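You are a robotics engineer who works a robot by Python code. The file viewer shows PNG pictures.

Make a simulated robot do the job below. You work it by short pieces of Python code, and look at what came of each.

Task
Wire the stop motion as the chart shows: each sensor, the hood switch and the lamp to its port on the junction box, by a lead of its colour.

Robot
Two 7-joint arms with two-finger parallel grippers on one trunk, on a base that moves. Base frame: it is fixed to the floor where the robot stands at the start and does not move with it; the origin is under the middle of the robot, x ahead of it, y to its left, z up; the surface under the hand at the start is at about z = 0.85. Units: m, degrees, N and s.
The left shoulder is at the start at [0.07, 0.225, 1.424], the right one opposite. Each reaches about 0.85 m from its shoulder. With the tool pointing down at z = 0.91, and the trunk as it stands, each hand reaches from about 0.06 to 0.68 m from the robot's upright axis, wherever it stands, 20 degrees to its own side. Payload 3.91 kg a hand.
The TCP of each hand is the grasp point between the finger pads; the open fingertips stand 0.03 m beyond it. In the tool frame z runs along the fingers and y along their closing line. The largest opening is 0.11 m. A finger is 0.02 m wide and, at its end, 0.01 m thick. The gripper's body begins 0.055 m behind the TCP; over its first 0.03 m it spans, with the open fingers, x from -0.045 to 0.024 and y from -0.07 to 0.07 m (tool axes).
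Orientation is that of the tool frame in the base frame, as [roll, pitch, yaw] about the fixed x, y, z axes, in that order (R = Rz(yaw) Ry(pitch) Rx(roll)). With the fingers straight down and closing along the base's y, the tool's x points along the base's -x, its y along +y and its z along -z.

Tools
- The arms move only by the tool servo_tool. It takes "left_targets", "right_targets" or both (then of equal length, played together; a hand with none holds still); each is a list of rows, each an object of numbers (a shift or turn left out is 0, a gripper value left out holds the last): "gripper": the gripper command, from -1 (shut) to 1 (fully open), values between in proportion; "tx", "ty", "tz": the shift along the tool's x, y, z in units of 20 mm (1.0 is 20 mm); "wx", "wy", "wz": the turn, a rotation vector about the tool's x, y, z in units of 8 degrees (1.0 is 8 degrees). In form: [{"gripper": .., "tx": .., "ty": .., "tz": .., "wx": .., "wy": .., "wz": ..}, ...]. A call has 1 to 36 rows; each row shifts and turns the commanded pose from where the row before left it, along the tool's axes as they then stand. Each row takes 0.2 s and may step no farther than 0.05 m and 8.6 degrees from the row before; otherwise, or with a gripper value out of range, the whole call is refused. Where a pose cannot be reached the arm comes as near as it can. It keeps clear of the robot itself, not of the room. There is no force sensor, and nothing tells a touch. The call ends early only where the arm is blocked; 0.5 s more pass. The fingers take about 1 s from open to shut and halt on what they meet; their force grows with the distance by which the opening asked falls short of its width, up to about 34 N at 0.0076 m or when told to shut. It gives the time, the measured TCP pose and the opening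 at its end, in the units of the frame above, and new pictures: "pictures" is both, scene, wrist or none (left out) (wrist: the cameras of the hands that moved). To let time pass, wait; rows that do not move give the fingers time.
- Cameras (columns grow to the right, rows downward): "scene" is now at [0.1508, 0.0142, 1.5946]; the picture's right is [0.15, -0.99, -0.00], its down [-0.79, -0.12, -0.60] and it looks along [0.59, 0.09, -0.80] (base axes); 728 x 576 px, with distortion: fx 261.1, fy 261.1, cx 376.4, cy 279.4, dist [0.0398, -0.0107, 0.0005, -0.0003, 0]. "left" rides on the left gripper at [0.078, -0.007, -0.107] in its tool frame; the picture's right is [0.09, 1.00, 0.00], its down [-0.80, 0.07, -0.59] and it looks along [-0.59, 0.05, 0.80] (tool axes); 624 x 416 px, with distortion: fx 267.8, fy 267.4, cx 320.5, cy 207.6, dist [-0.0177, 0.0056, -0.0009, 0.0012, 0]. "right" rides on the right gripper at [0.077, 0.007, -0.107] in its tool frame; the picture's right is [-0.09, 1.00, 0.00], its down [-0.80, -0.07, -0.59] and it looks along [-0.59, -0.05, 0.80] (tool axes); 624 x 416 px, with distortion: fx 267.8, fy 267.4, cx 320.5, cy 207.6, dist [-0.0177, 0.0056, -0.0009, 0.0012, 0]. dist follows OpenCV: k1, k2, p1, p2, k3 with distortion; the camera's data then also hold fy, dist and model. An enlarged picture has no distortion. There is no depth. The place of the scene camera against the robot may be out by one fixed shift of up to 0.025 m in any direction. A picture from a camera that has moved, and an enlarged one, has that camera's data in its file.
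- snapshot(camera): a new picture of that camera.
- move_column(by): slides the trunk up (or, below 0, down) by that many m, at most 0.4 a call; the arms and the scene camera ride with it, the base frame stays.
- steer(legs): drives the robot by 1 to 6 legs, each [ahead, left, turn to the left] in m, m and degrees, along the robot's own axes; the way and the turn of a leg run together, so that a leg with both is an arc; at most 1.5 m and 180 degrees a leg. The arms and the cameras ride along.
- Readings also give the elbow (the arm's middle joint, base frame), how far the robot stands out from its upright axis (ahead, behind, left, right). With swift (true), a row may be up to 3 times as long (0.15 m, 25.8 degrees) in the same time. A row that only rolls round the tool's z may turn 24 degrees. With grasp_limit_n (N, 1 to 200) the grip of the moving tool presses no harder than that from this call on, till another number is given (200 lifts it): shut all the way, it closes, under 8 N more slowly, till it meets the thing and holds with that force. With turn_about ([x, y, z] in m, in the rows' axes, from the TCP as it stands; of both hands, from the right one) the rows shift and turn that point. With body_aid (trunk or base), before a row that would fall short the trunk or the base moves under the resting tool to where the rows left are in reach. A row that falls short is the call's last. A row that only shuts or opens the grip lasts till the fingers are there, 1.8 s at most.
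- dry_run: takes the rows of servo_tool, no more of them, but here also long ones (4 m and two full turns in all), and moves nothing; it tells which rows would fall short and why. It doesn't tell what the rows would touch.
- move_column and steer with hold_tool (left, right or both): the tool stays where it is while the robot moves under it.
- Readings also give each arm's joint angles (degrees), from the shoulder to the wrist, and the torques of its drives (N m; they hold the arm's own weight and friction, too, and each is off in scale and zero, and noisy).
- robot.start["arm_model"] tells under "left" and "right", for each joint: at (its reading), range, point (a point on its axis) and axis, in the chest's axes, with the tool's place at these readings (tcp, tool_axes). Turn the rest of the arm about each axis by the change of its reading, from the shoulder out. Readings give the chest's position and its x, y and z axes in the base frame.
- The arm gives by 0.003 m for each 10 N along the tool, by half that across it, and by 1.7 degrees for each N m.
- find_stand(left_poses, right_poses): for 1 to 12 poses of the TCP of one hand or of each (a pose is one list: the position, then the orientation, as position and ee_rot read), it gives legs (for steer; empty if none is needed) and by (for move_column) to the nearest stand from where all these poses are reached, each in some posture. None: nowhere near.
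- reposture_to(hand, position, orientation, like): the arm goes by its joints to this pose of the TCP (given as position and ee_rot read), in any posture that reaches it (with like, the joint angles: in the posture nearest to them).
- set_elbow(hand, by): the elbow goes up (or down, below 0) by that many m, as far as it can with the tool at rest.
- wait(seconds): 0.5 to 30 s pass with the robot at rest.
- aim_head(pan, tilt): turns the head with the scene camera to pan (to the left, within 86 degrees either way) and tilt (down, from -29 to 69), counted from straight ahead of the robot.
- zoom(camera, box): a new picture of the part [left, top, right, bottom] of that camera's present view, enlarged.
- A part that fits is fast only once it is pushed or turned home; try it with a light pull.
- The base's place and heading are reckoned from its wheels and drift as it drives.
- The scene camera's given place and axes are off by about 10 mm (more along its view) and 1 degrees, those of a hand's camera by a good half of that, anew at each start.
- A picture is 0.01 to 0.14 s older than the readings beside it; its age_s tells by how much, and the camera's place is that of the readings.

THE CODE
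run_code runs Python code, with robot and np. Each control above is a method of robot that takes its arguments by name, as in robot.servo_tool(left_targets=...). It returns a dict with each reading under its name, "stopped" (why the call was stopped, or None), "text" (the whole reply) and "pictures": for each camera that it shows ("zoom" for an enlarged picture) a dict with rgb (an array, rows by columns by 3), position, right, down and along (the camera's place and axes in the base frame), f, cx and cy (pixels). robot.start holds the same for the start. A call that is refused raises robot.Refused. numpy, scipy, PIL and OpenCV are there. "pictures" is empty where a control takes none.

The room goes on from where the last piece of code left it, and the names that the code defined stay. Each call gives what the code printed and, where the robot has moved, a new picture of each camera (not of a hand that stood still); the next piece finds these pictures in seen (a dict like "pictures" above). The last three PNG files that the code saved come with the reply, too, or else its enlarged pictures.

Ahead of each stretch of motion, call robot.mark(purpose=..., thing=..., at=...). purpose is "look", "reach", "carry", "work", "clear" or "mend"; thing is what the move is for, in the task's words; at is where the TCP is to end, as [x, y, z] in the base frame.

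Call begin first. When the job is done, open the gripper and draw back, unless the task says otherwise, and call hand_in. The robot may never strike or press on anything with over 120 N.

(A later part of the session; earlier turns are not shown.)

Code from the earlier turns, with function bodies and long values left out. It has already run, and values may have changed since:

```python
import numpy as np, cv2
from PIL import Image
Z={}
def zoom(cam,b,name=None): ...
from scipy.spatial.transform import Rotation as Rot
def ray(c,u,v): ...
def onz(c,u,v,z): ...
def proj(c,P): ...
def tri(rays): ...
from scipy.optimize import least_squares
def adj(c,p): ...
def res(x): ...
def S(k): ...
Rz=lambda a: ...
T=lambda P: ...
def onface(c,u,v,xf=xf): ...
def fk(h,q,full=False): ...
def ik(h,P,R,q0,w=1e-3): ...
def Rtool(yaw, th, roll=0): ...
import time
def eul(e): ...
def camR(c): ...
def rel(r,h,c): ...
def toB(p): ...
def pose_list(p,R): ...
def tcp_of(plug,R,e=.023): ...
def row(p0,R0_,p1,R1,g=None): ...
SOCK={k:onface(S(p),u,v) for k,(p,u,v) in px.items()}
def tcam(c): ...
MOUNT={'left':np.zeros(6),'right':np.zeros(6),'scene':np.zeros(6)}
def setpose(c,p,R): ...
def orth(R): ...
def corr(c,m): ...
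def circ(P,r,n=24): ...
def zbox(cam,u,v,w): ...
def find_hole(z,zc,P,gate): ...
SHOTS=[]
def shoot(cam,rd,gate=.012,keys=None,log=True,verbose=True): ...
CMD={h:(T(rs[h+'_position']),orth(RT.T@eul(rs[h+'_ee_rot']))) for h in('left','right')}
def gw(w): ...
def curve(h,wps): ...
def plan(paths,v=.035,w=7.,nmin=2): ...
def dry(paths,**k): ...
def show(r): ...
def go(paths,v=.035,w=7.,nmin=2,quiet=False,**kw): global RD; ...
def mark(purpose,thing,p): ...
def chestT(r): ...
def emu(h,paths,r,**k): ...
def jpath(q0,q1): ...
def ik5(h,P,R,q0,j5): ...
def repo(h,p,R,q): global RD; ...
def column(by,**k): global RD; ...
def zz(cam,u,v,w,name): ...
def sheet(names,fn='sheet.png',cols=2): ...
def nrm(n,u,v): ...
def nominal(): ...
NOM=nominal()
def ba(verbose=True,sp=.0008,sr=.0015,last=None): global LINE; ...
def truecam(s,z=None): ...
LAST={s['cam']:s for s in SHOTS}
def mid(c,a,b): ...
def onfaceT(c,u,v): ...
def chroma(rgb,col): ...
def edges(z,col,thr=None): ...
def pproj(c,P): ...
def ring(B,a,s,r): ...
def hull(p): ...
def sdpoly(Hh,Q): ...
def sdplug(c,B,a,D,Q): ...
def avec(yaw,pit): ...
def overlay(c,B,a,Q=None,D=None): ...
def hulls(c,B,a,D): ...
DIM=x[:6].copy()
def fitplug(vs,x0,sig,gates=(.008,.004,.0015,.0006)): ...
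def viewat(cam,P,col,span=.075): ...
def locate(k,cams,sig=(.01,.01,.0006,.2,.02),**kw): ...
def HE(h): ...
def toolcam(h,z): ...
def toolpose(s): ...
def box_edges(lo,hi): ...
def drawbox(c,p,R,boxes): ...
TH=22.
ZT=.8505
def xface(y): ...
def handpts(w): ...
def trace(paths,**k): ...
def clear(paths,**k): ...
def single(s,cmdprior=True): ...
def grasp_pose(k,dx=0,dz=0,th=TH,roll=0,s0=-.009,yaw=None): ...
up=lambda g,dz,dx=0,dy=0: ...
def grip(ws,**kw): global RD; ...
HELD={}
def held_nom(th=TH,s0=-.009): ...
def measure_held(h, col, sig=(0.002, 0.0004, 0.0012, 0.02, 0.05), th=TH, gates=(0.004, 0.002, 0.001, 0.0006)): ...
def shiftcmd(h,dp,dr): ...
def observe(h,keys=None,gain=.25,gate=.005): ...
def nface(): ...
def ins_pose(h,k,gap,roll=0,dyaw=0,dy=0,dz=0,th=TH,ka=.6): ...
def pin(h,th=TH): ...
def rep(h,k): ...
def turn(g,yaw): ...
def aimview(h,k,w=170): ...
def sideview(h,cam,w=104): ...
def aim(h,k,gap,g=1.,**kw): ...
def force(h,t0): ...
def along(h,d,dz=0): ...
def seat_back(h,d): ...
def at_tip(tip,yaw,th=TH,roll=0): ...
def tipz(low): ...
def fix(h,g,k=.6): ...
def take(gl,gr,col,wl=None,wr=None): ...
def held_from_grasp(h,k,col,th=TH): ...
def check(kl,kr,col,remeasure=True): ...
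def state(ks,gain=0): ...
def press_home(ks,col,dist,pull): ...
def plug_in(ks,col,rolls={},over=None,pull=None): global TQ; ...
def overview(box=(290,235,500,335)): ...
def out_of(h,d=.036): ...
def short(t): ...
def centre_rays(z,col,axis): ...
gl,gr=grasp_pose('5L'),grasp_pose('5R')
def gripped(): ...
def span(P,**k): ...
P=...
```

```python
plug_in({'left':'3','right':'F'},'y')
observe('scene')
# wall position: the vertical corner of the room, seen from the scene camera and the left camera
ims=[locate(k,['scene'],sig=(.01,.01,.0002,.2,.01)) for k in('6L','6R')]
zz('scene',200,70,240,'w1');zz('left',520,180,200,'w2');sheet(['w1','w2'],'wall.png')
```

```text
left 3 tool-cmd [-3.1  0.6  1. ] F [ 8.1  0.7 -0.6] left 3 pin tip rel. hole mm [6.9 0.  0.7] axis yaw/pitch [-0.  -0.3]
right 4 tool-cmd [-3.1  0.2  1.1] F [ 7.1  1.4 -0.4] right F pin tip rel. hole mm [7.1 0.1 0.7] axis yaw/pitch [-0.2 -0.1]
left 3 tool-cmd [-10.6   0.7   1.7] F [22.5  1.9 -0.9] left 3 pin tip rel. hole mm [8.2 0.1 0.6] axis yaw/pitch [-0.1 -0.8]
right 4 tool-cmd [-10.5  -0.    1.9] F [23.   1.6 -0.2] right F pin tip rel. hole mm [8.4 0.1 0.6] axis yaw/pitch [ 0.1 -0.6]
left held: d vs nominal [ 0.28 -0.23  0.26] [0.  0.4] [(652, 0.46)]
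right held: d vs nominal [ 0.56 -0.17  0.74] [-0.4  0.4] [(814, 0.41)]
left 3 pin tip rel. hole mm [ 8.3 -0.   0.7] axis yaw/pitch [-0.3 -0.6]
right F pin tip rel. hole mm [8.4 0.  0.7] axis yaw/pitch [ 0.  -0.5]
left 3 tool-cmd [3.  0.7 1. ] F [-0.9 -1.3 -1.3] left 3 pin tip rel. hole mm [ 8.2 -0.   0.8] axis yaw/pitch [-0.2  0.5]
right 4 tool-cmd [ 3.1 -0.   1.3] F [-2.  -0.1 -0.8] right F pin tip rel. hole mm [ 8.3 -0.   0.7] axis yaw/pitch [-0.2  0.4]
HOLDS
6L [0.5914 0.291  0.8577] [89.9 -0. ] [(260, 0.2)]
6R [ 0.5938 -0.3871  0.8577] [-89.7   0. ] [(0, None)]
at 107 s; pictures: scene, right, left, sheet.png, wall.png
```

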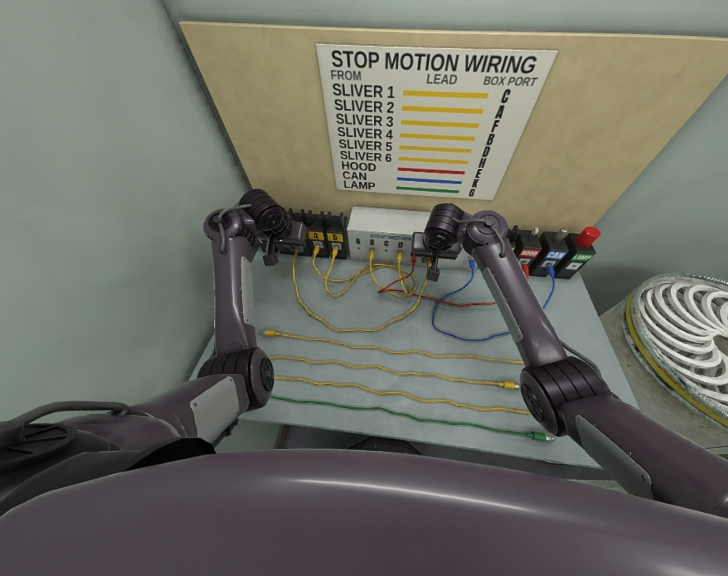

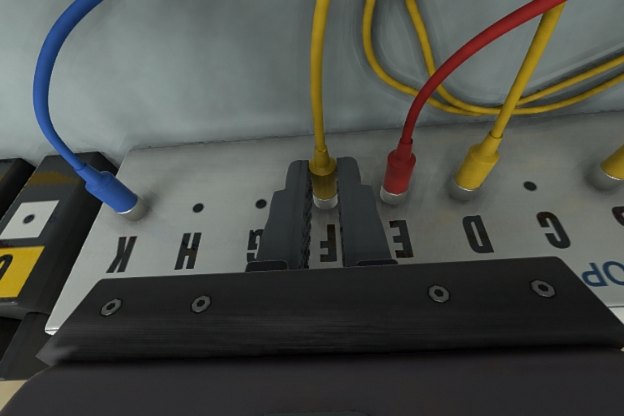

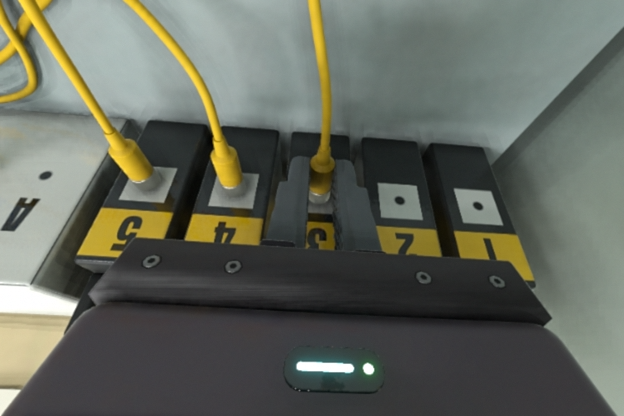

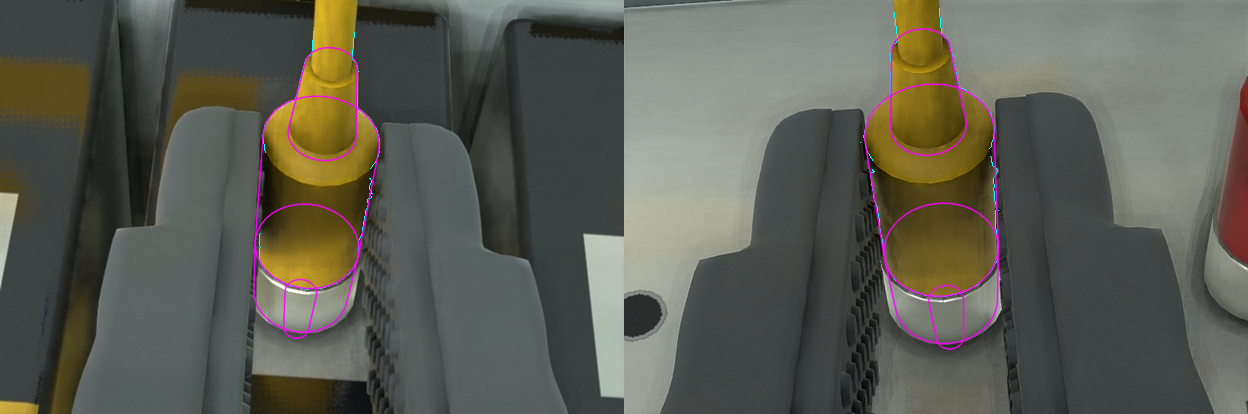

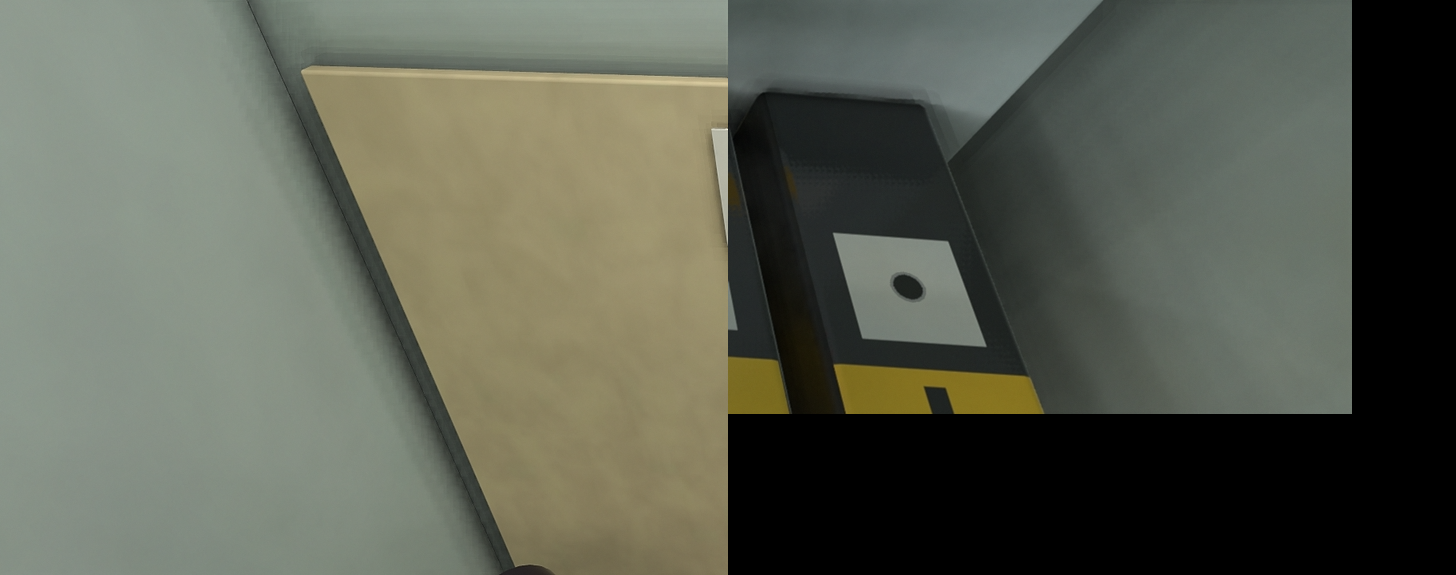

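```python
sl=[s for s in SHOTS if s['cam']=='left' and len(s['obs'])][0]
def flat(r): 
    o,d=r;d=d*[1,1,0];return o*[1,1,0],d/np.linalg.norm(d)
cs=truecam(LAST['scene'],Z['w1']);cl=truecam(sl)
for a,b in [((247,0),(252,200)),((400,340),(247,240))]: print(tri([flat(ray(cs,*a)),flat(ray(cl,*b))]))
o,d=flat(ray(cs,247,0));print([(x_,o[1]+d[1]*(x_-o[0])/d[0]) for x_ in(.98,1.0,1.02)])
print('board',[ray(cs,303,71)[0]+ray(cs,303,71)[1]*(x_-cs['position'][0])/ray(cs,303,71)[1][0] for x_ in(.955,)],onz(truecam(LAST['left'],Z['w2']),375,0,ZT))
Image.fromarray(cv2.resize(sl['pic']['rgb'][150:260,200:330],None,fx=5,fy=5)).save('tmp.png')
gl,gr=grasp_pose('6L'),grasp_pose('6R')
P={'left':[out_of('left',.04),at_tip([.70,.275,tipz(.075)],40),(*turn(up(gl,.045,0.005,0),-12),gw(.028)),up(gl,.025)],
   'right':[out_of('right',.04),at_tip([.71,-.22,tipz(.09)],-35),(*turn(up(gr,.045,0.005,0.01),12),gw(.028)),up(gr,.025)]}
clear(P,v=.04)
for rl,rr in((-12,8),(-18,12),(-22,15)):
    print(rl,rr,short(dry({'left':[out_of('left',.04),ins_pose('left','H',.04,roll=rl),ins_pose('left','H',-.02,roll=rl)],'right':[out_of('right',.04),ins_pose('right','6',.04,roll=rr),ins_pose('right','6',-.02,roll=rr)]})[1]))
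```

```text
(array([0.8818, 0.3747, 0.    ]), [np.float64(3.3306690738754696e-16), np.float64(4.996003610813204e-16)])
(array([0.9232, 0.405 , 0.    ]), [np.float64(3.219646771412954e-15), np.float64(3.1363800445660672e-15)])
[(0.98, np.float64(0.4462662423083074)), (1.0, np.float64(0.46083155638691103)), (1.02, np.float64(0.4753968704655146))]
board [array([0.955 , 0.4126, 1.3502])] [0.8205 0.4249 0.8505]
left clear mm panel/table/wall [ 22.6  26.  108.9] | right clear mm panel/table/wall [ 22.9  26.  484.1] | (16, 'every row is in reach')
-12 8 ok
-18 12 ok
-22 15 ok
at 107 s; pictures: scene, tmp.png
```

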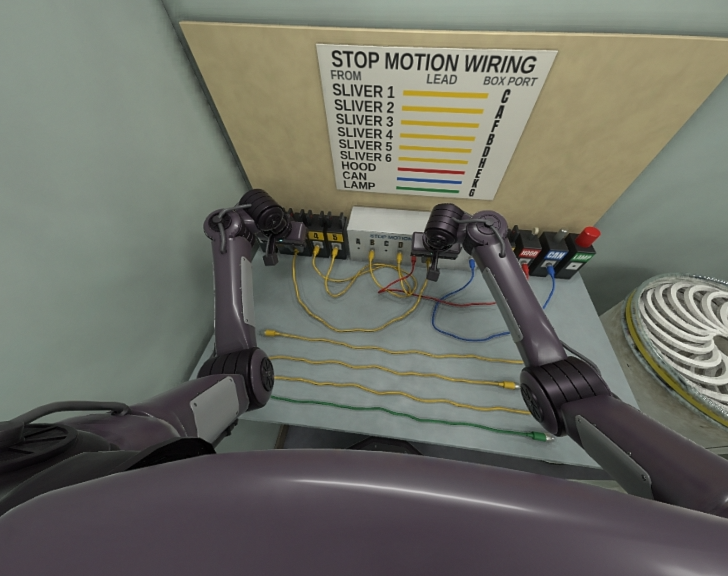

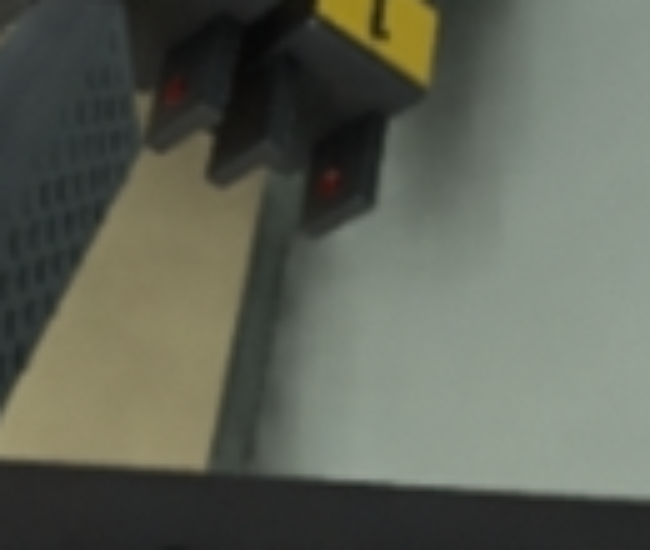

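```python
print(tri([flat(ray(cs,247,0)),flat(ray(cl,258,198))])[0],tri([flat(ray(cs,400,340)),flat(ray(cl,251.2,240))])[0])
mark('clear','plugs in sensor 3 and port F',out_of('left')[0])
grip({'left':.024,'right':.022})
mark('reach','yellow lead plugs',gl[0])
go(P,v=.04)
observe('left');observe('right')
sheet([locate('6L',['left']),locate('6R',['right'])])
```

```text
[0.988  0.4521 0.    ] [1.0135 0.4707 0.    ]
left [0.8193 0.2724 0.9351] err mm [-0.5  0.4  0.1] deg [-0.  -0.3  0.1] w 0.0241 q [26.3, 7.3, 20.0, 80.7, -58.8, -83.9, 38.5] elb [0.43 0.21 1.03]
right [ 0.822  -0.1025  0.9341] err mm [ 0.4 -0.1 -0.2] deg [-0.  -0.2 -0.1] w 0.0222 q [35.1, 1.1, -22.9, 74.0, -53.1, -82.1, 74.4] elb [ 0.46 -0.28  1.05]
t 108.9 chest [ 0.2132 -0.0525  1.2881] stopped None
left [0.5895 0.2707 0.9066] err mm [-1.9 -0.1 -1.5] deg [ 0.1 -0.1  0.1] w 0.0278 q [-9.1, 8.2, 8.9, 118.0, -36.8, -111.0, 117.5] elb [0.25 0.22 1.  ]
right [ 0.5945 -0.367   0.9071] err mm [ 0.7 -0.2 -1. ] deg [-0.1  0.3  0.3] w 0.0269 q [-7.4, 7.4, 7.2, 116.9, -38.9, -112.2, 119.5] elb [ 0.26 -0.32  0.99]
t 113.3 chest [ 0.2092 -0.0528  1.2899] stopped None
left sees [] e [-0.4 -0.5 -0.3] cost 1.2 tool-cmd [-1.2  0.6 -1. ] [ 0.06 -0.04  0.04]
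right sees [] e [ 0.6  0.4 -0.6] cost 2.4 tool-cmd [-0.1 -0.8 -0.1] [-0.04  0.16  0.32]
6L [0.5913 0.2905 0.8575] [90.2 -0.4] [(544, 0.16)]
6R [ 0.5935 -0.3861  0.8578] [-89.9  -0.4] [(550, 0.12)]
at 113 s; pictures: scene, right, left, sheet.png
```

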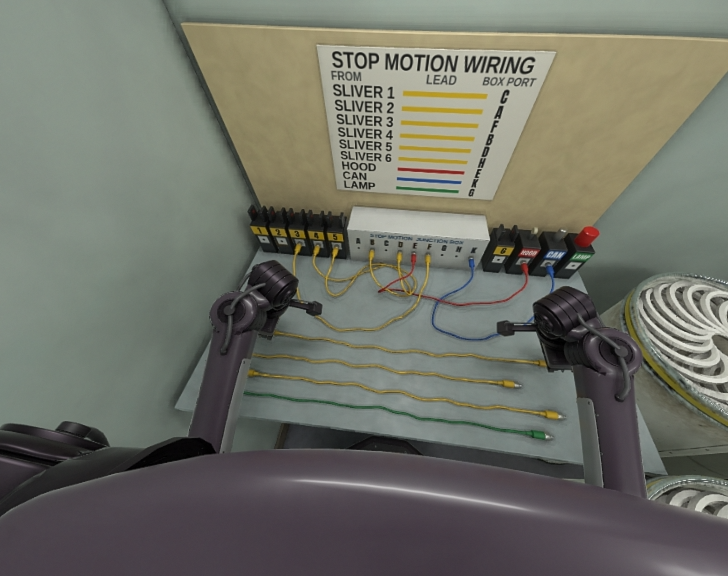

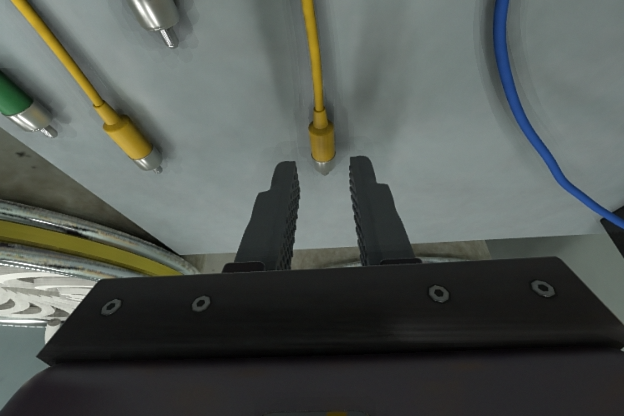

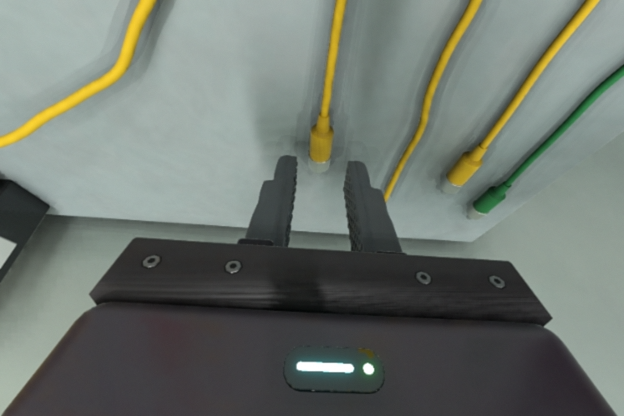

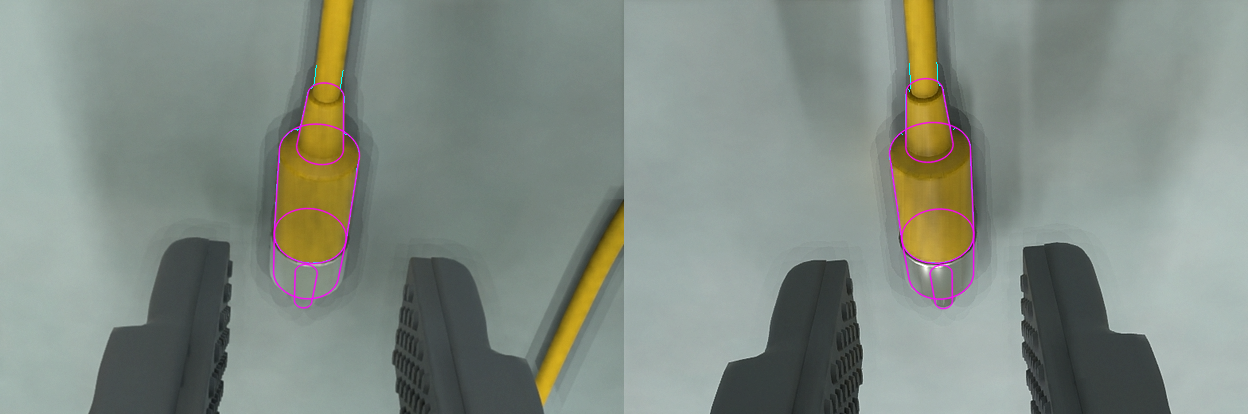

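```python
mark('reach','yellow lead plugs',grasp_pose('6L')[0])
take(grasp_pose('6L',dz=-.0004),grasp_pose('6R',dz=-.0004),'y')
sheet([held_from_grasp('left','6L','y'),held_from_grasp('right','6R','y')],'h.png')
P={'left':[turn(up(CMD['left'],.028,.015,-.022),-6),at_tip([.68,.10,tipz(.095)],48,TH,-3),at_tip([.75,-.11,tipz(.10)],12,TH,-14),ins_pose('left','H',.045,dy=.005,dz=.02,roll=-18),ins_pose('left','H',.025,roll=-18),ins_pose('left','H',.009,roll=-18)],
   'right':[turn(up(CMD['right'],.028,.015,.008),8),at_tip([.68,-.36,tipz(.09)],-45,TH,3),at_tip([.75,-.32,tipz(.095)],-10,TH,10),ins_pose('right','6',.045,dy=-.003,dz=.015,roll=12),ins_pose('right','6',.025,roll=12),ins_pose('right','6',.009,roll=12)]}
clear(P,v=.033);span(P,v=.033)
tr=trace(P,v=.033);print('hand gap',min((a[0]+handpts(.014)[:48]@a[1].T)[:,1].min()-(b[0]+handpts(.014)[:48]@b[1].T)[:,1].max() for a,b in zip(tr['left'],tr['right'])))
if gripped():
    mark('carry','yellow lead to port H and sliver sensor 6',P['left'][-1][0])
    go(P,v=.033)
    check('H','6','y')
```

```text
left clear mm panel/table/wall [205.2   1.  148.8] | right clear mm panel/table/wall [206.8   0.6 662.2] | (3, 'every row is in reach')
left [0.5906 0.2693 0.883 ] err mm [-1.3 -0.8 -0. ] deg [0.2 0.  0.1] w 0.0129 q [-9.8, 10.9, 6.5, 114.6, -36.3, -107.5, 121.1] elb [0.25 0.23 1.  ]
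right [ 0.5944 -0.3669  0.8812] err mm [ 0.9 -1.3 -1.5] deg [ 0.1 -0.3 -0. ] w 0.0132 q [-8.6, 10.4, 4.8, 113.7, -38.5, -107.8, 123.6] elb [ 0.25 -0.34  0.99]
t 115.1 chest [ 0.2093 -0.0528  1.2899] stopped None
left sees [] e [-0.7  0.1 -0.2] cost 1.1 tool-cmd [-0.3 -0.9  0.3] [0.2  0.06 0.12]
left prior [ 1.04  0.   -0.38] -0.2
left held: d vs nominal [ 0.8  -0.16 -0.16] [-0.1  0.1] [(743, 0.46)]
right sees [] e [ 0.1 -0.5 -0.6] cost 1.7 tool-cmd [ 0.8 -0.7 -0.2] [-0.   -0.27  0.03]
right prior [-0.44  0.    0.6 ] -0.0
right held: d vs nominal [ 0.06 -0.12  0.83] [0.2 0.2] [(823, 0.78)]
left clear mm panel/table/wall [ 29.5  15.4 158.8] | right clear mm panel/table/wall [ 28.8  15.  651.8] | (18, "left hand would fall short: row 14 (row 14: the arm would meet the robot's body; short by 0.021 m and 3.0 degrees; another posture of the arm reaches the last pose; with body_aid the robot looks for a place from which the rows are in reach)\nright hand would fall short: row 13, 14, 15, 16 (row 13: the arm would meet the robot's body; short by 0.011 m and 5.0 degrees; another posture of the arm reaches the last pose; with body_aid the robot looks for a place from which the rows are in reach)")
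span 0.658 [0.644, 0.619, 0.592, 0.562, 0.53, 0.498]
hand gap 0.03842209977179173
Traceback (most recent call last):
  File "code70", line 10, in <module>
    go(P,v=.033)
    ~~^^^^^^^^^^
  File "code16", line 38, in go
    if 'every row is in reach' not in t or 'fall short' in t: raise RuntimeError(t)
                                                              ^^^^^^^^^^^^^^^^^^^^^
RuntimeError: left hand would fall short: row 14 (row 14: the arm would meet the robot's body; short by 0.021 m and 3.0 degrees; another posture of the arm reaches the last pose; with body_aid the robot looks for a place from which the rows are in reach)
right hand would fall short: row 13, 14, 15, 16 (row 13: the arm would meet the robot's body; short by 0.011 m and 5.0 degrees; another posture of the arm reaches the last pose; with body_aid the robot looks for a place from which the rows are in reach)
at 115 s; pictures: scene, right, left, h.png
```

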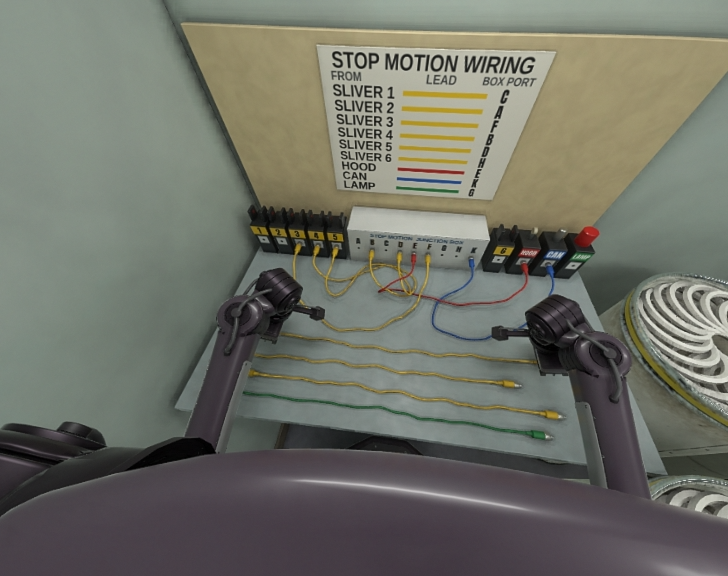

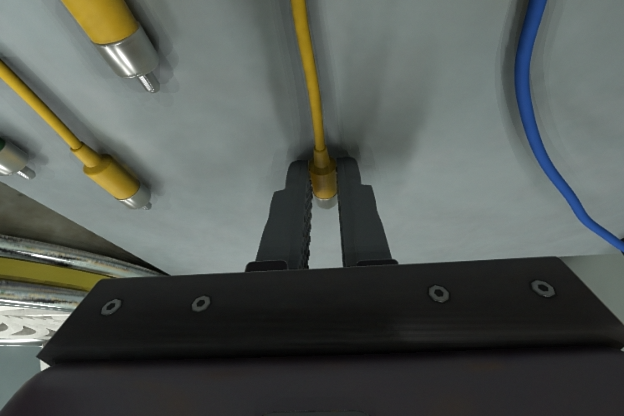

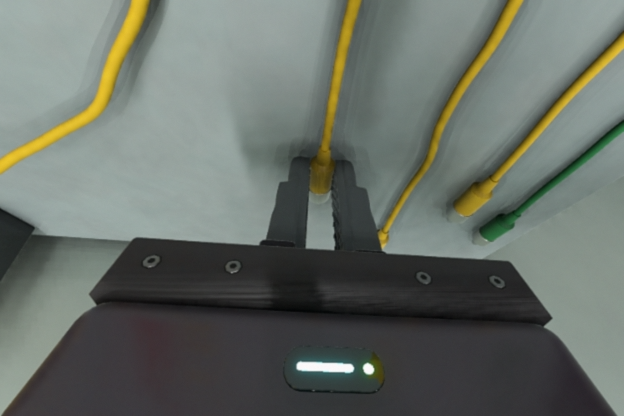

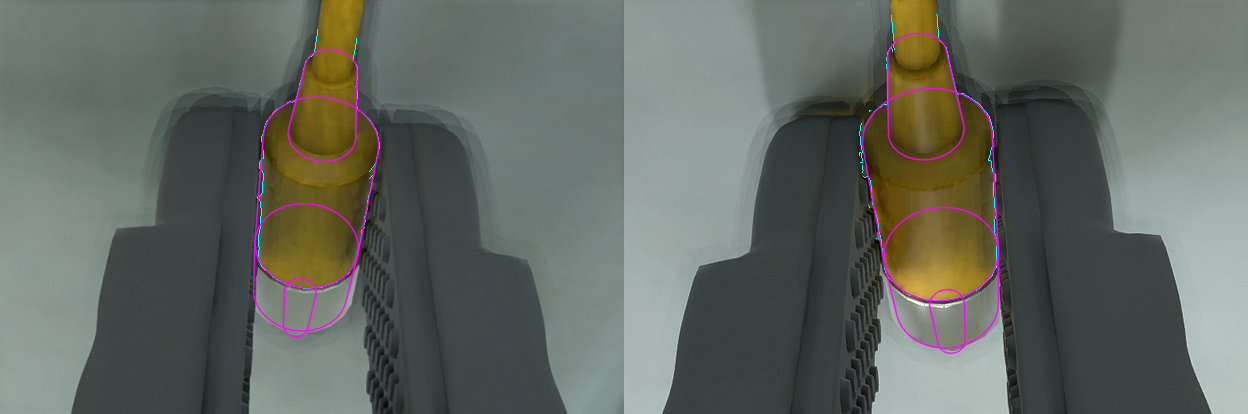

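```python
def mk(h1,h2,rl,rr,x3,y2l,yaw2):
    return {'left':[turn(up(CMD['left'],.028,.015,-.022),-6),at_tip([.69,y2l,tipz(h1)],yaw2,TH,-3),at_tip([x3,-.11,tipz(h2)],15,TH,rl*.8),ins_pose('left','H',.04,dy=.005,dz=.012,roll=rl),ins_pose('left','H',.024,roll=rl),ins_pose('left','H',.009,roll=rl)],
   'right':[turn(up(CMD['right'],.028,.015,.008),8),at_tip([.69,-.37,tipz(h1)],-yaw2,TH,3),at_tip([x3,-.33,tipz(h2)],-15,TH,rr*.8),ins_pose('right','6',.04,dy=-.003,dz=.012,roll=rr),ins_pose('right','6',.024,roll=rr),ins_pose('right','6',.009,roll=rr)]}
for a in [(.08,.085,-18,12,.76,.1,48),(.08,.085,-18,8,.76,.1,48),(.08,.085,-20,5,.765,.1,55),(.08,.085,-22,2,.765,.1,55),(.08,.085,-15,8,.765,.1,60)]:
    Pq=mk(*a);Pq['left'].append(ins_pose('left','H',-.02,roll=a[2]));Pq['right'].append(ins_pose('right','6',-.02,roll=a[3]))
    print(a,short(dry(Pq,v=.033)[1]))
```

```text
(0.08, 0.085, -18, 12, 0.76, 0.1, 48) right row 16 the arm would meet the robot's body 0.019
(0.08, 0.085, -18, 8, 0.76, 0.1, 48) ok
(0.08, 0.085, -20, 5, 0.765, 0.1, 55) ok
(0.08, 0.085, -22, 2, 0.765, 0.1, 55) ok
(0.08, 0.085, -15, 8, 0.765, 0.1, 60) ok
at 115 s; pictures: scene
```

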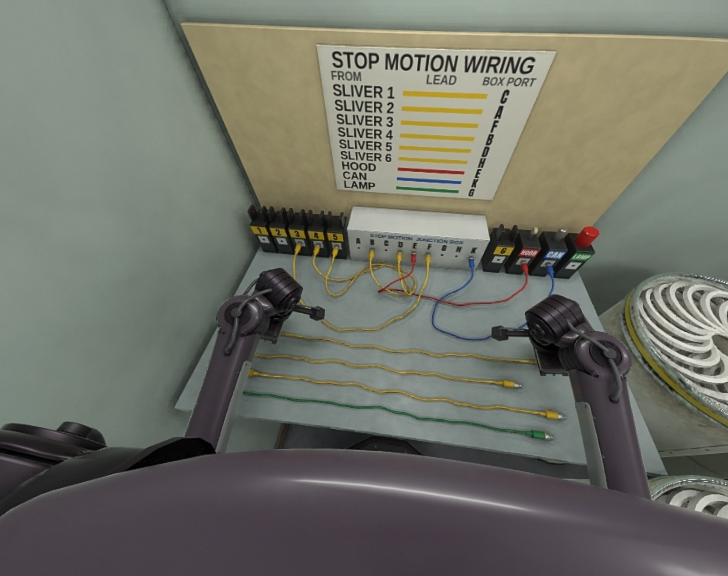

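```python
P=mk(.08,.085,-20,5,.765,.1,55);clear(P,v=.033)
tr=trace(P,v=.033);print('hand gap',min((a[0]+handpts(.014)[:48]@a[1].T)[:,1].min()-(b[0]+handpts(.014)[:48]@b[1].T)[:,1].max() for a,b in zip(tr['left'],tr['right'])))
mark('carry','yellow lead to port H and sliver sensor 6',P['left'][-1][0])
go(P,v=.033)
check('H','6','y')
```

```text
left clear mm panel/table/wall [ 29.5  15.4 158.5] | right clear mm panel/table/wall [ 28.8  14.9 652.4] | (18, 'every row is in reach')
hand gap 0.03209288332278659
left [ 0.8089 -0.1759  0.9333] err mm [ 1.4 -2.2 -1. ] deg [0.  0.1 0.1] w 0.0129 q [40.6, -7.8, -35.2, 62.6, -44.0, -63.0, 87.0] elb [0.48 0.12 1.08]
right [ 0.8096 -0.2993  0.9344] err mm [ 0.7  0.4 -0.4] deg [ 0.1  0.1 -0.1] w 0.0131 q [24.7, -0.9, 17.4, 84.7, -60.6, -86.5, 44.8] elb [ 0.42 -0.28  1.02]
t 119.9 chest [ 0.2135 -0.0533  1.2893] stopped None
left sees ['H', '6'] e [-1.1 -0.6  1.2] cost 3.6 tool-cmd [ 2.1 -3.3 -1. ] [ 0.02  0.17 -0.01]
left held: d vs nominal [ 0.51 -0.23  0.02] [-0.1  0.3] [(645, 0.55)]
left H pin tip rel. hole mm [-7.2 -3.3 -0.9] axis yaw/pitch [0.1 0.1]
right sees ['H', 'LAMP'] e [-0.4 -0.6 -0. ] cost 3.0 tool-cmd [-0.  -0.2  0.8] [ 0.16  0.   -0.12]
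right held: d vs nominal [-0.86  0.06  1.2 ] [0.1 0.7] [(710, 0.92)]
right 6 pin tip rel. hole mm [-9.9 -0.2  1.4] axis yaw/pitch [-0.2  0.6]
at 120 s; pictures: scene, right, left, sheet.png
```

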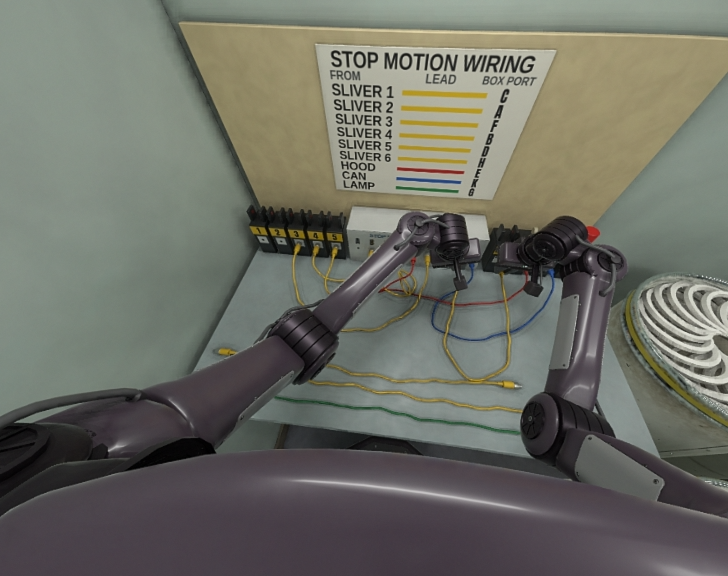

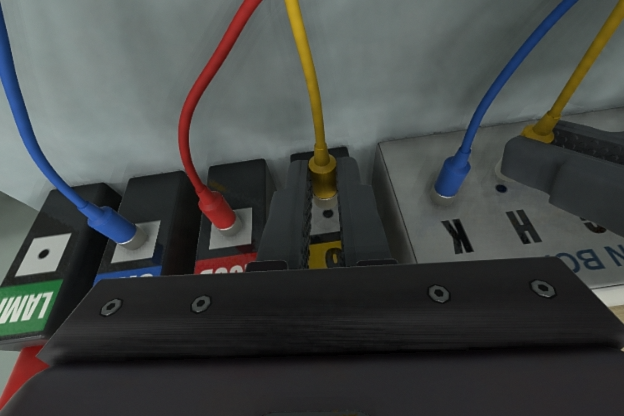

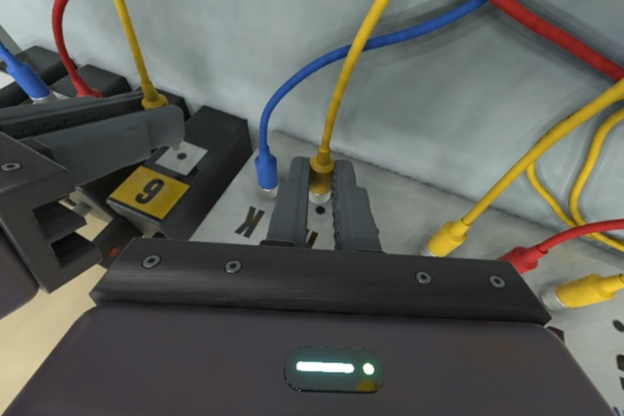

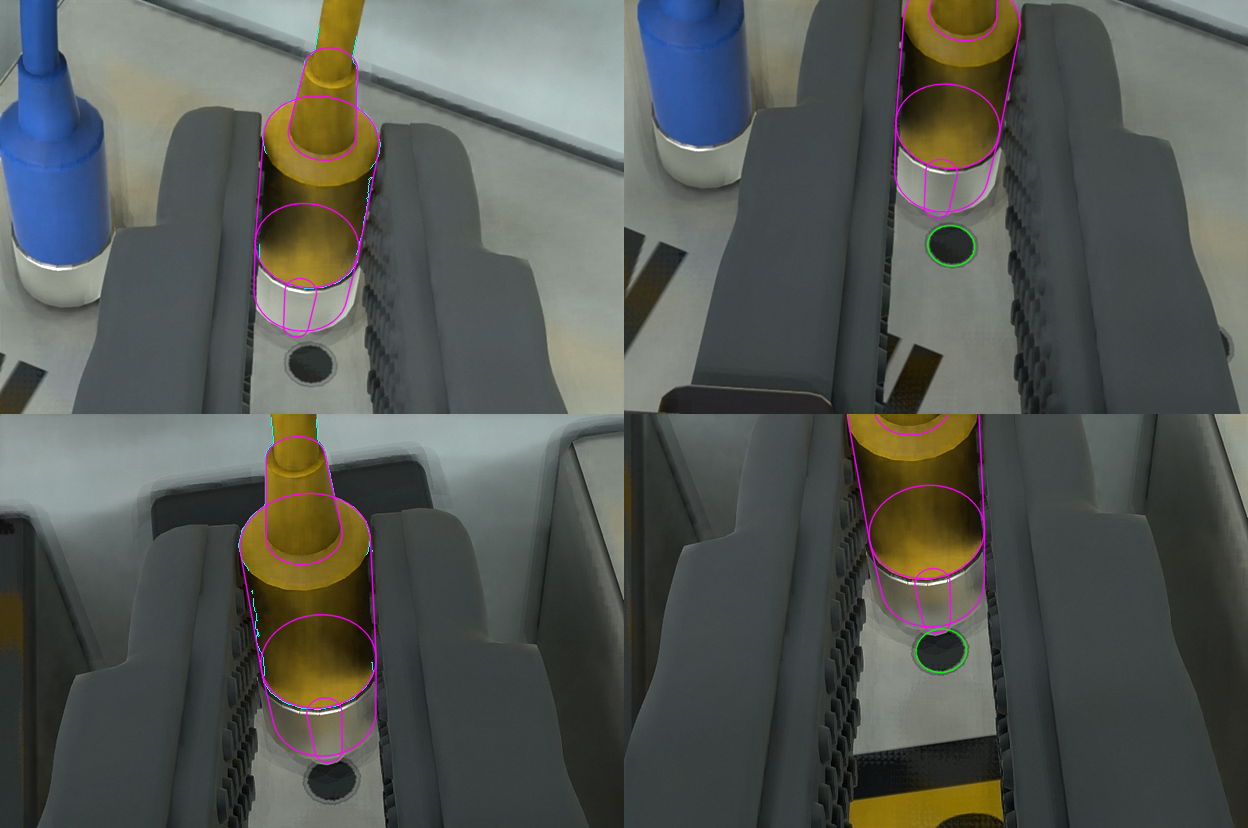

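```python
HELD['right']=np.r_[held_nom()[0]+[0,-.0001,.0007],0,.003]
go({'left':[aim('left','H',.0035,.8,roll=-20)],'right':[aim('right','6',.0035,.8,roll=5)]},v=.004)
check('H','6','y',remeasure=False)
```

```text
left [ 0.8119 -0.1721  0.9356] err mm [-0.1 -0.5  0.9] deg [0.  0.1 0.1] w 0.0129 q [40.7, -7.6, -34.6, 62.5, -44.4, -63.0, 86.8] elb [0.48 0.12 1.07]
right [ 0.8147 -0.2988  0.9336] err mm [ 0.3  0.8 -0.8] deg [-0.3  0.1  0.2] w 0.0131 q [25.3, 0.4, 15.8, 83.2, -59.7, -85.4, 44.7] elb [ 0.42 -0.29  1.03]
t 121.0 chest [ 0.2136 -0.0535  1.2893] stopped None
left sees [] e [-0.8  0.   0.8] cost 2.9 tool-cmd [ 1.1 -0.7 -0.5] [-0.04  0.15  0.07]
left H pin tip rel. hole mm [-3.7  1.3  0. ] axis yaw/pitch [0.1 0.1]
right sees ['LAMP'] e [-0.4 -0.4 -0.4] cost 2.2 tool-cmd [-0.8  0.3 -0.2] [-0.19  0.07  0.23]
right 6 pin tip rel. hole mm [-4.4  0.5 -0.7] axis yaw/pitch [0.3 0. ]
at 121 s; pictures: scene, right, left, sheet.png
```

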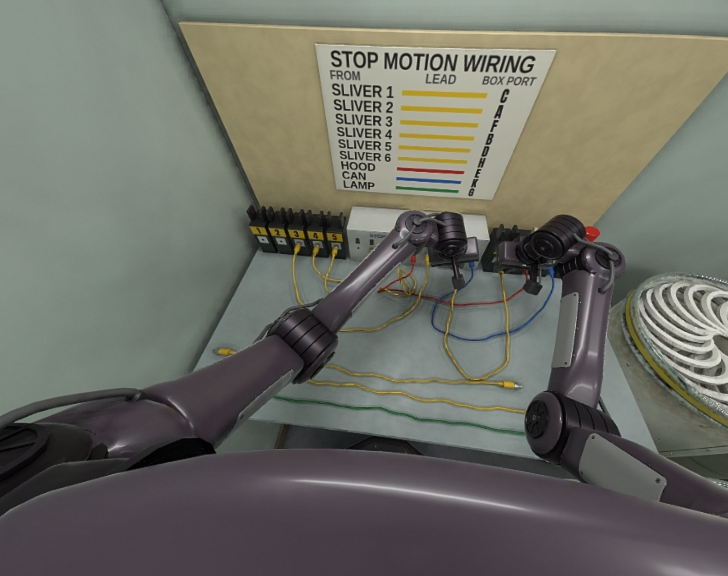

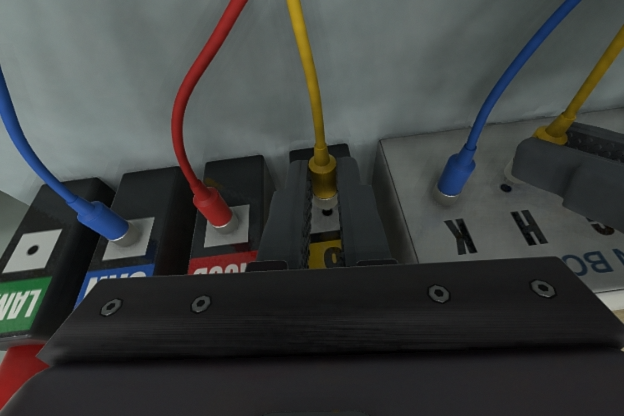

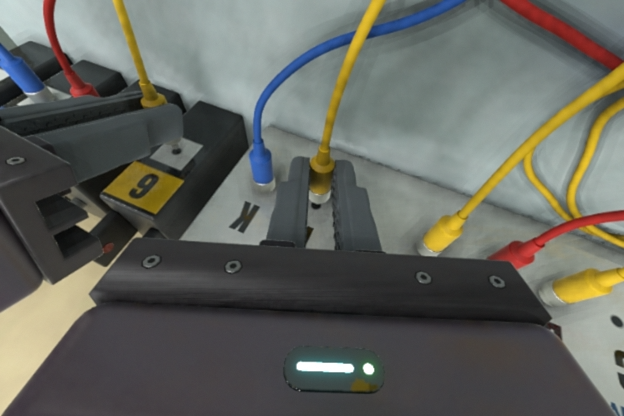

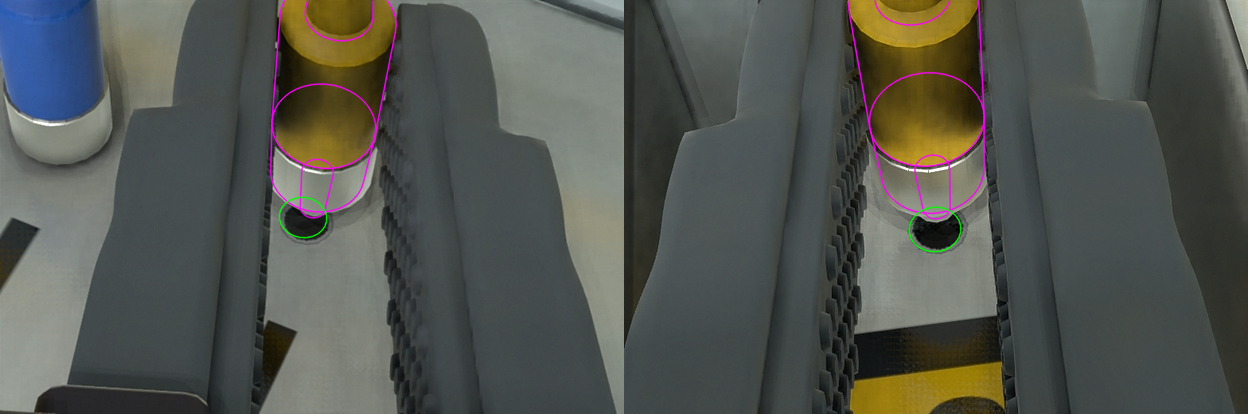

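```python
PLUGGED={'5':'y','D':'y','4':'y','B':'y','K':'b','CAN':'b','E':'r','HOOD':'r','3':'y','F':'y'}
shoot0=shoot
def LMP(k): return SOCK[k[:-1]]-nface()*.011 if k.endswith('*') else SOCK[k]
def shoot(cam,rd,gate=.005,keys=None,log=False,verbose=False):
    s=shoot0(cam,rd,gate,keys=[k for k in SOCK if k not in PLUGGED] or ['none'],log=False,verbose=False)
    if cam!='scene' and len(s['obs'])>=5: return s
    single(s);cc=truecam(s);cand=[]
    W=728 if cam=='scene' else 624
    for k,col in PLUGGED.items():
        B=LMP(k+'*');d=B-cc['position']
        if d@cc['along']<.6*np.linalg.norm(d) or d[0]<.3*np.linalg.norm(d): continue
        u,v=proj(cc,B)[0]
        if not(30<u<W-30 and 50<v<(440 if cam=='scene' else 240)) or (cam!='scene' and 285<u<360 and v>150): continue
        cand.append((np.linalg.norm(d),k,col,B))
    for dist,k,col,B in sorted(cand,key=lambda t:t[0])[:6]:
        u,v=proj(cc,B-nface()*.012)[0];z=truecam(s,zbox(cam,u,v,max(W/6,.085*cc['f']/((B-cc['position'])@cc['along']))));Q=edges(z,col)
        x,sel,q=fitplug([(z,Q)],np.r_[B,LINE[3],0],np.array([.0015,.0015,.0015,.01,.01]),(.003,.0012,.0005))
        Hs,_=hulls(z,x[:3],avec(*x[3:]),DIM);per=cv2.arcLength(Hs[0].astype(np.float32),True)
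        if q[0][0]>.85*per and q[0][1]<.7 and np.linalg.norm(x[:3]-B)<.003:
            X=(x[:3]-z['position'])@camR(z);s['obs'][k+'*']=X[:2]/X[2]
    return s
def single(s):
    h=s['cam'];m=MOUNT[h];RM=Rot.from_rotvec(m[3:]).as_matrix()
    if h!='scene':
        t,Rn=NOM[h];e2=np.r_[s['tp']+s['tR']@t-s['p'],Rot.from_matrix(s['tR']@Rn@s['R'].T).as_rotvec()]
    sg=np.array([[1.2e-3 if k.endswith('*') else 5e-4] for k in s['obs']])
    def f(e):
        R=Rot.from_rotvec(e[3:]).as_matrix()@s['R'];p=s['p']+e[:3]+R@m[:3];R=R@RM;r=list(e[:3]/.0008)+list(e[3:]/.0012)
        if h!='scene': r+=list((e-e2)[:3]/.001)+list((e-e2)[3:]/.0025)
        if s['obs']:
            X=(np.array([LMP(k) for k in s['obs']])-p)@R;r+=list(((X[:,:2]/X[:,2:]-np.array(list(s['obs'].values())))/sg).ravel())
        return np.array(r)
    q=least_squares(f,np.zeros(6),x_scale=1e-3,loss='soft_l1',f_scale=2);s['e']=q.x;return q
t0=time.time()
for h in CMD: observe(h,gain=0)
rep('left','H');rep('right','6');sheet([aimview('left','H',104),aimview('right','6',104)]);print(time.time()-t0)
```

```text
left sees ['K*'] e [-1.3 -0.5  0.6] cost 3.7 tool-cmd [ 0.3 -1.1 -0.6] [-0.04  0.12  0.03]
right sees ['LAMP', 'K*'] e [-0.2 -0.7 -0.5] cost 2.4 tool-cmd [-0.4 -0.1 -0.3] [-0.14  0.05  0.16]
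left H pin tip rel. hole mm [-4.2  0.7 -0.2] axis yaw/pitch [0.1 0.1]
right 6 pin tip rel. hole mm [-4.1  0.2 -0.8] axis yaw/pitch [0.3 0. ]
21.63855481147766
at 121 s; pictures: sheet.png
```

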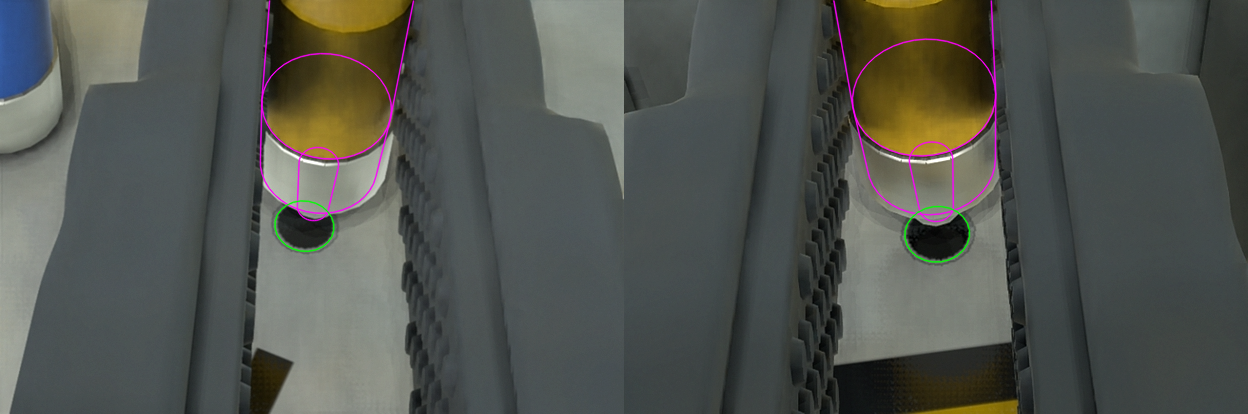

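```python
HELD['right'][2]+=.0003
ok=plug_in({'left':'H','right':'6'},'y',rolls={'left':-20,'right':5})
overview((400,235,560,400))
```

```text
left 2 tool-cmd [-5.3 -0.5  0.3] F [12.1 -0.4 -1.3] left H pin tip rel. hole mm [4.3 0.1 0.7] axis yaw/pitch [-0.5 -0. ]
right 4 tool-cmd [-3.6 -0.3  0.2] F [ 9.1 -3.3 -1.5] right 6 pin tip rel. hole mm [6.5 0.  0.2] axis yaw/pitch [ 0.2 -0.2]
left 2 tool-cmd [-9.6 -0.7  0.7] F [17.3 -1.6 -0.7] left H pin tip rel. hole mm [8.9 0.1 0.5] axis yaw/pitch [-0.5 -0.1]
right 3 tool-cmd [-10.4  -0.2   1.2] F [23.4 -2.8 -3.3] right 6 pin tip rel. hole mm [8.4 0.1 0.2] axis yaw/pitch [ 0.2 -1. ]
left held: d vs nominal [ 0.54 -0.14  0.03] [0.  0.4] [(552, 0.33)]
right held: d vs nominal [-0.48 -0.04  1.05] [-0.2  0.5] [(646, 1.0)]
left H pin tip rel. hole mm [9.  0.2 0.5] axis yaw/pitch [-0.4 -0.1]
right 6 pin tip rel. hole mm [7.9 0.  0.3] axis yaw/pitch [ 0.  -0.7]
NOT HOME
at 124 s; pictures: scene, right, left, sheet.png, over.png
```

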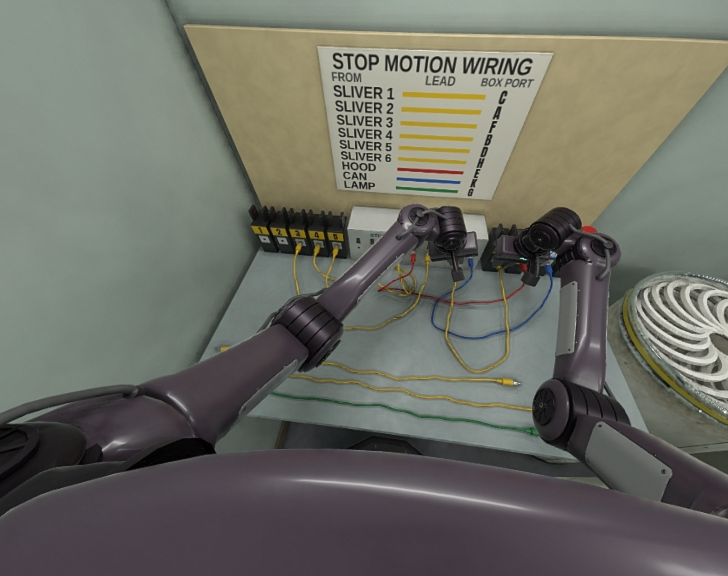

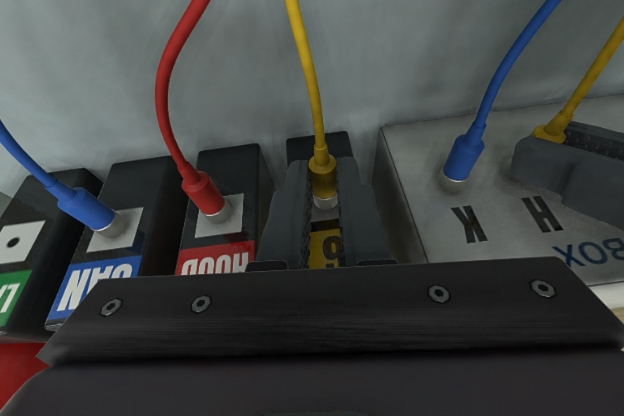

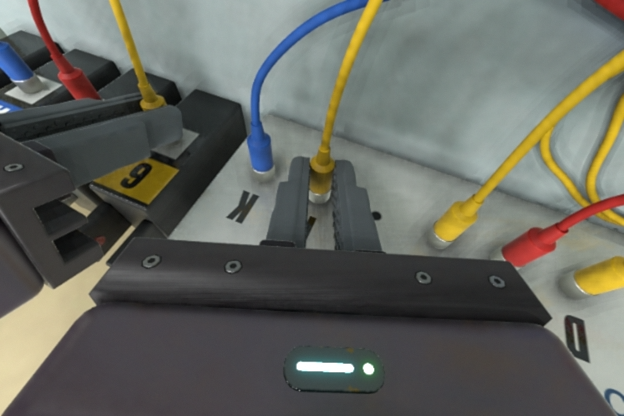

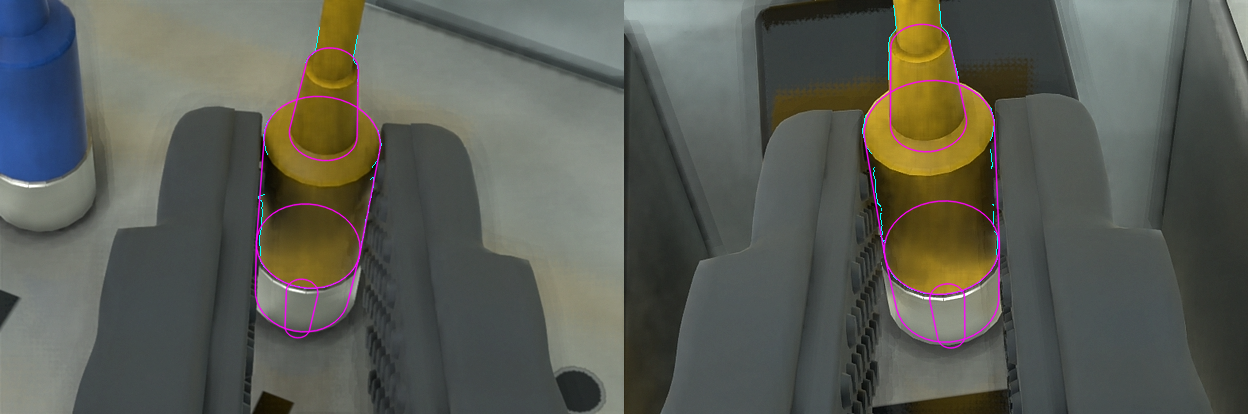

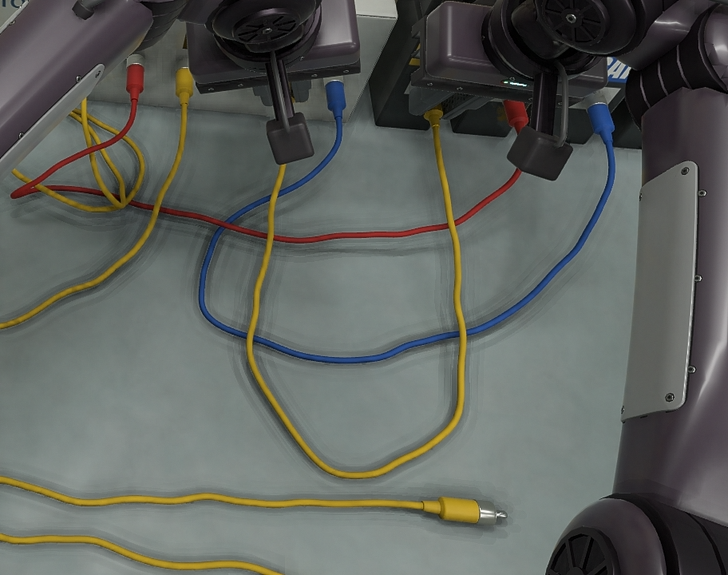

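```python
ks={'left':'H','right':'6'}
mark('work','light pull on the plugs in H and sensor 6',seat_back('left',.0035)[0])
go({h:[seat_back(h,.0035)] for h in ks},v=.007,quiet=True)
state(ks);PLUGGED.update({'H':'y','6':'y'})
for h in ks: print(RD[h+'_joint angles'])
for dc in(0,.04,.08):
    gl,gr=up(grasp_pose('7L'),-dc),up(grasp_pose('7R'),-dc)
    P={'left':[out_of('left',.04),at_tip([.69,.05,tipz(.095)-dc/2],35),(*turn(up(gl,.045,0.01,-.03),-12),gw(.028)),up(gl,.025),gl],
       'right':[out_of('right',.04),at_tip([.68,-.31,tipz(.08)-dc/2],-35),(*turn(up(gr,.045,0.01,0),15),gw(.028)),up(gr,.025),gr]}
    print(dc,short(dry(P,v=.04)[1]))
```

```text
left 2 tool-cmd [ 3.  -0.6  0.3] F [-2.5  2.5 -1.8] left H pin tip rel. hole mm [8.9 0.3 0.7] axis yaw/pitch [0.1 0.7]
right 3 tool-cmd [3.2 0.  0.6] F [ 4.1 -0.3 -2.9] right 6 pin tip rel. hole mm [8.  0.1 0.3] axis yaw/pitch [-0.2  0.2]
[43.0, -7.4, -35.9, 59.7, -43.8, -60.4, 86.9]
[27.1, 1.3, 14.9, 80.6, -58.0, -84.4, 44.3]
0 ok
0.04 ok
0.08 ok
at 124 s; pictures: scene, 1095_zoom.png, 1096_zoom.png, 1097_zoom.png
```

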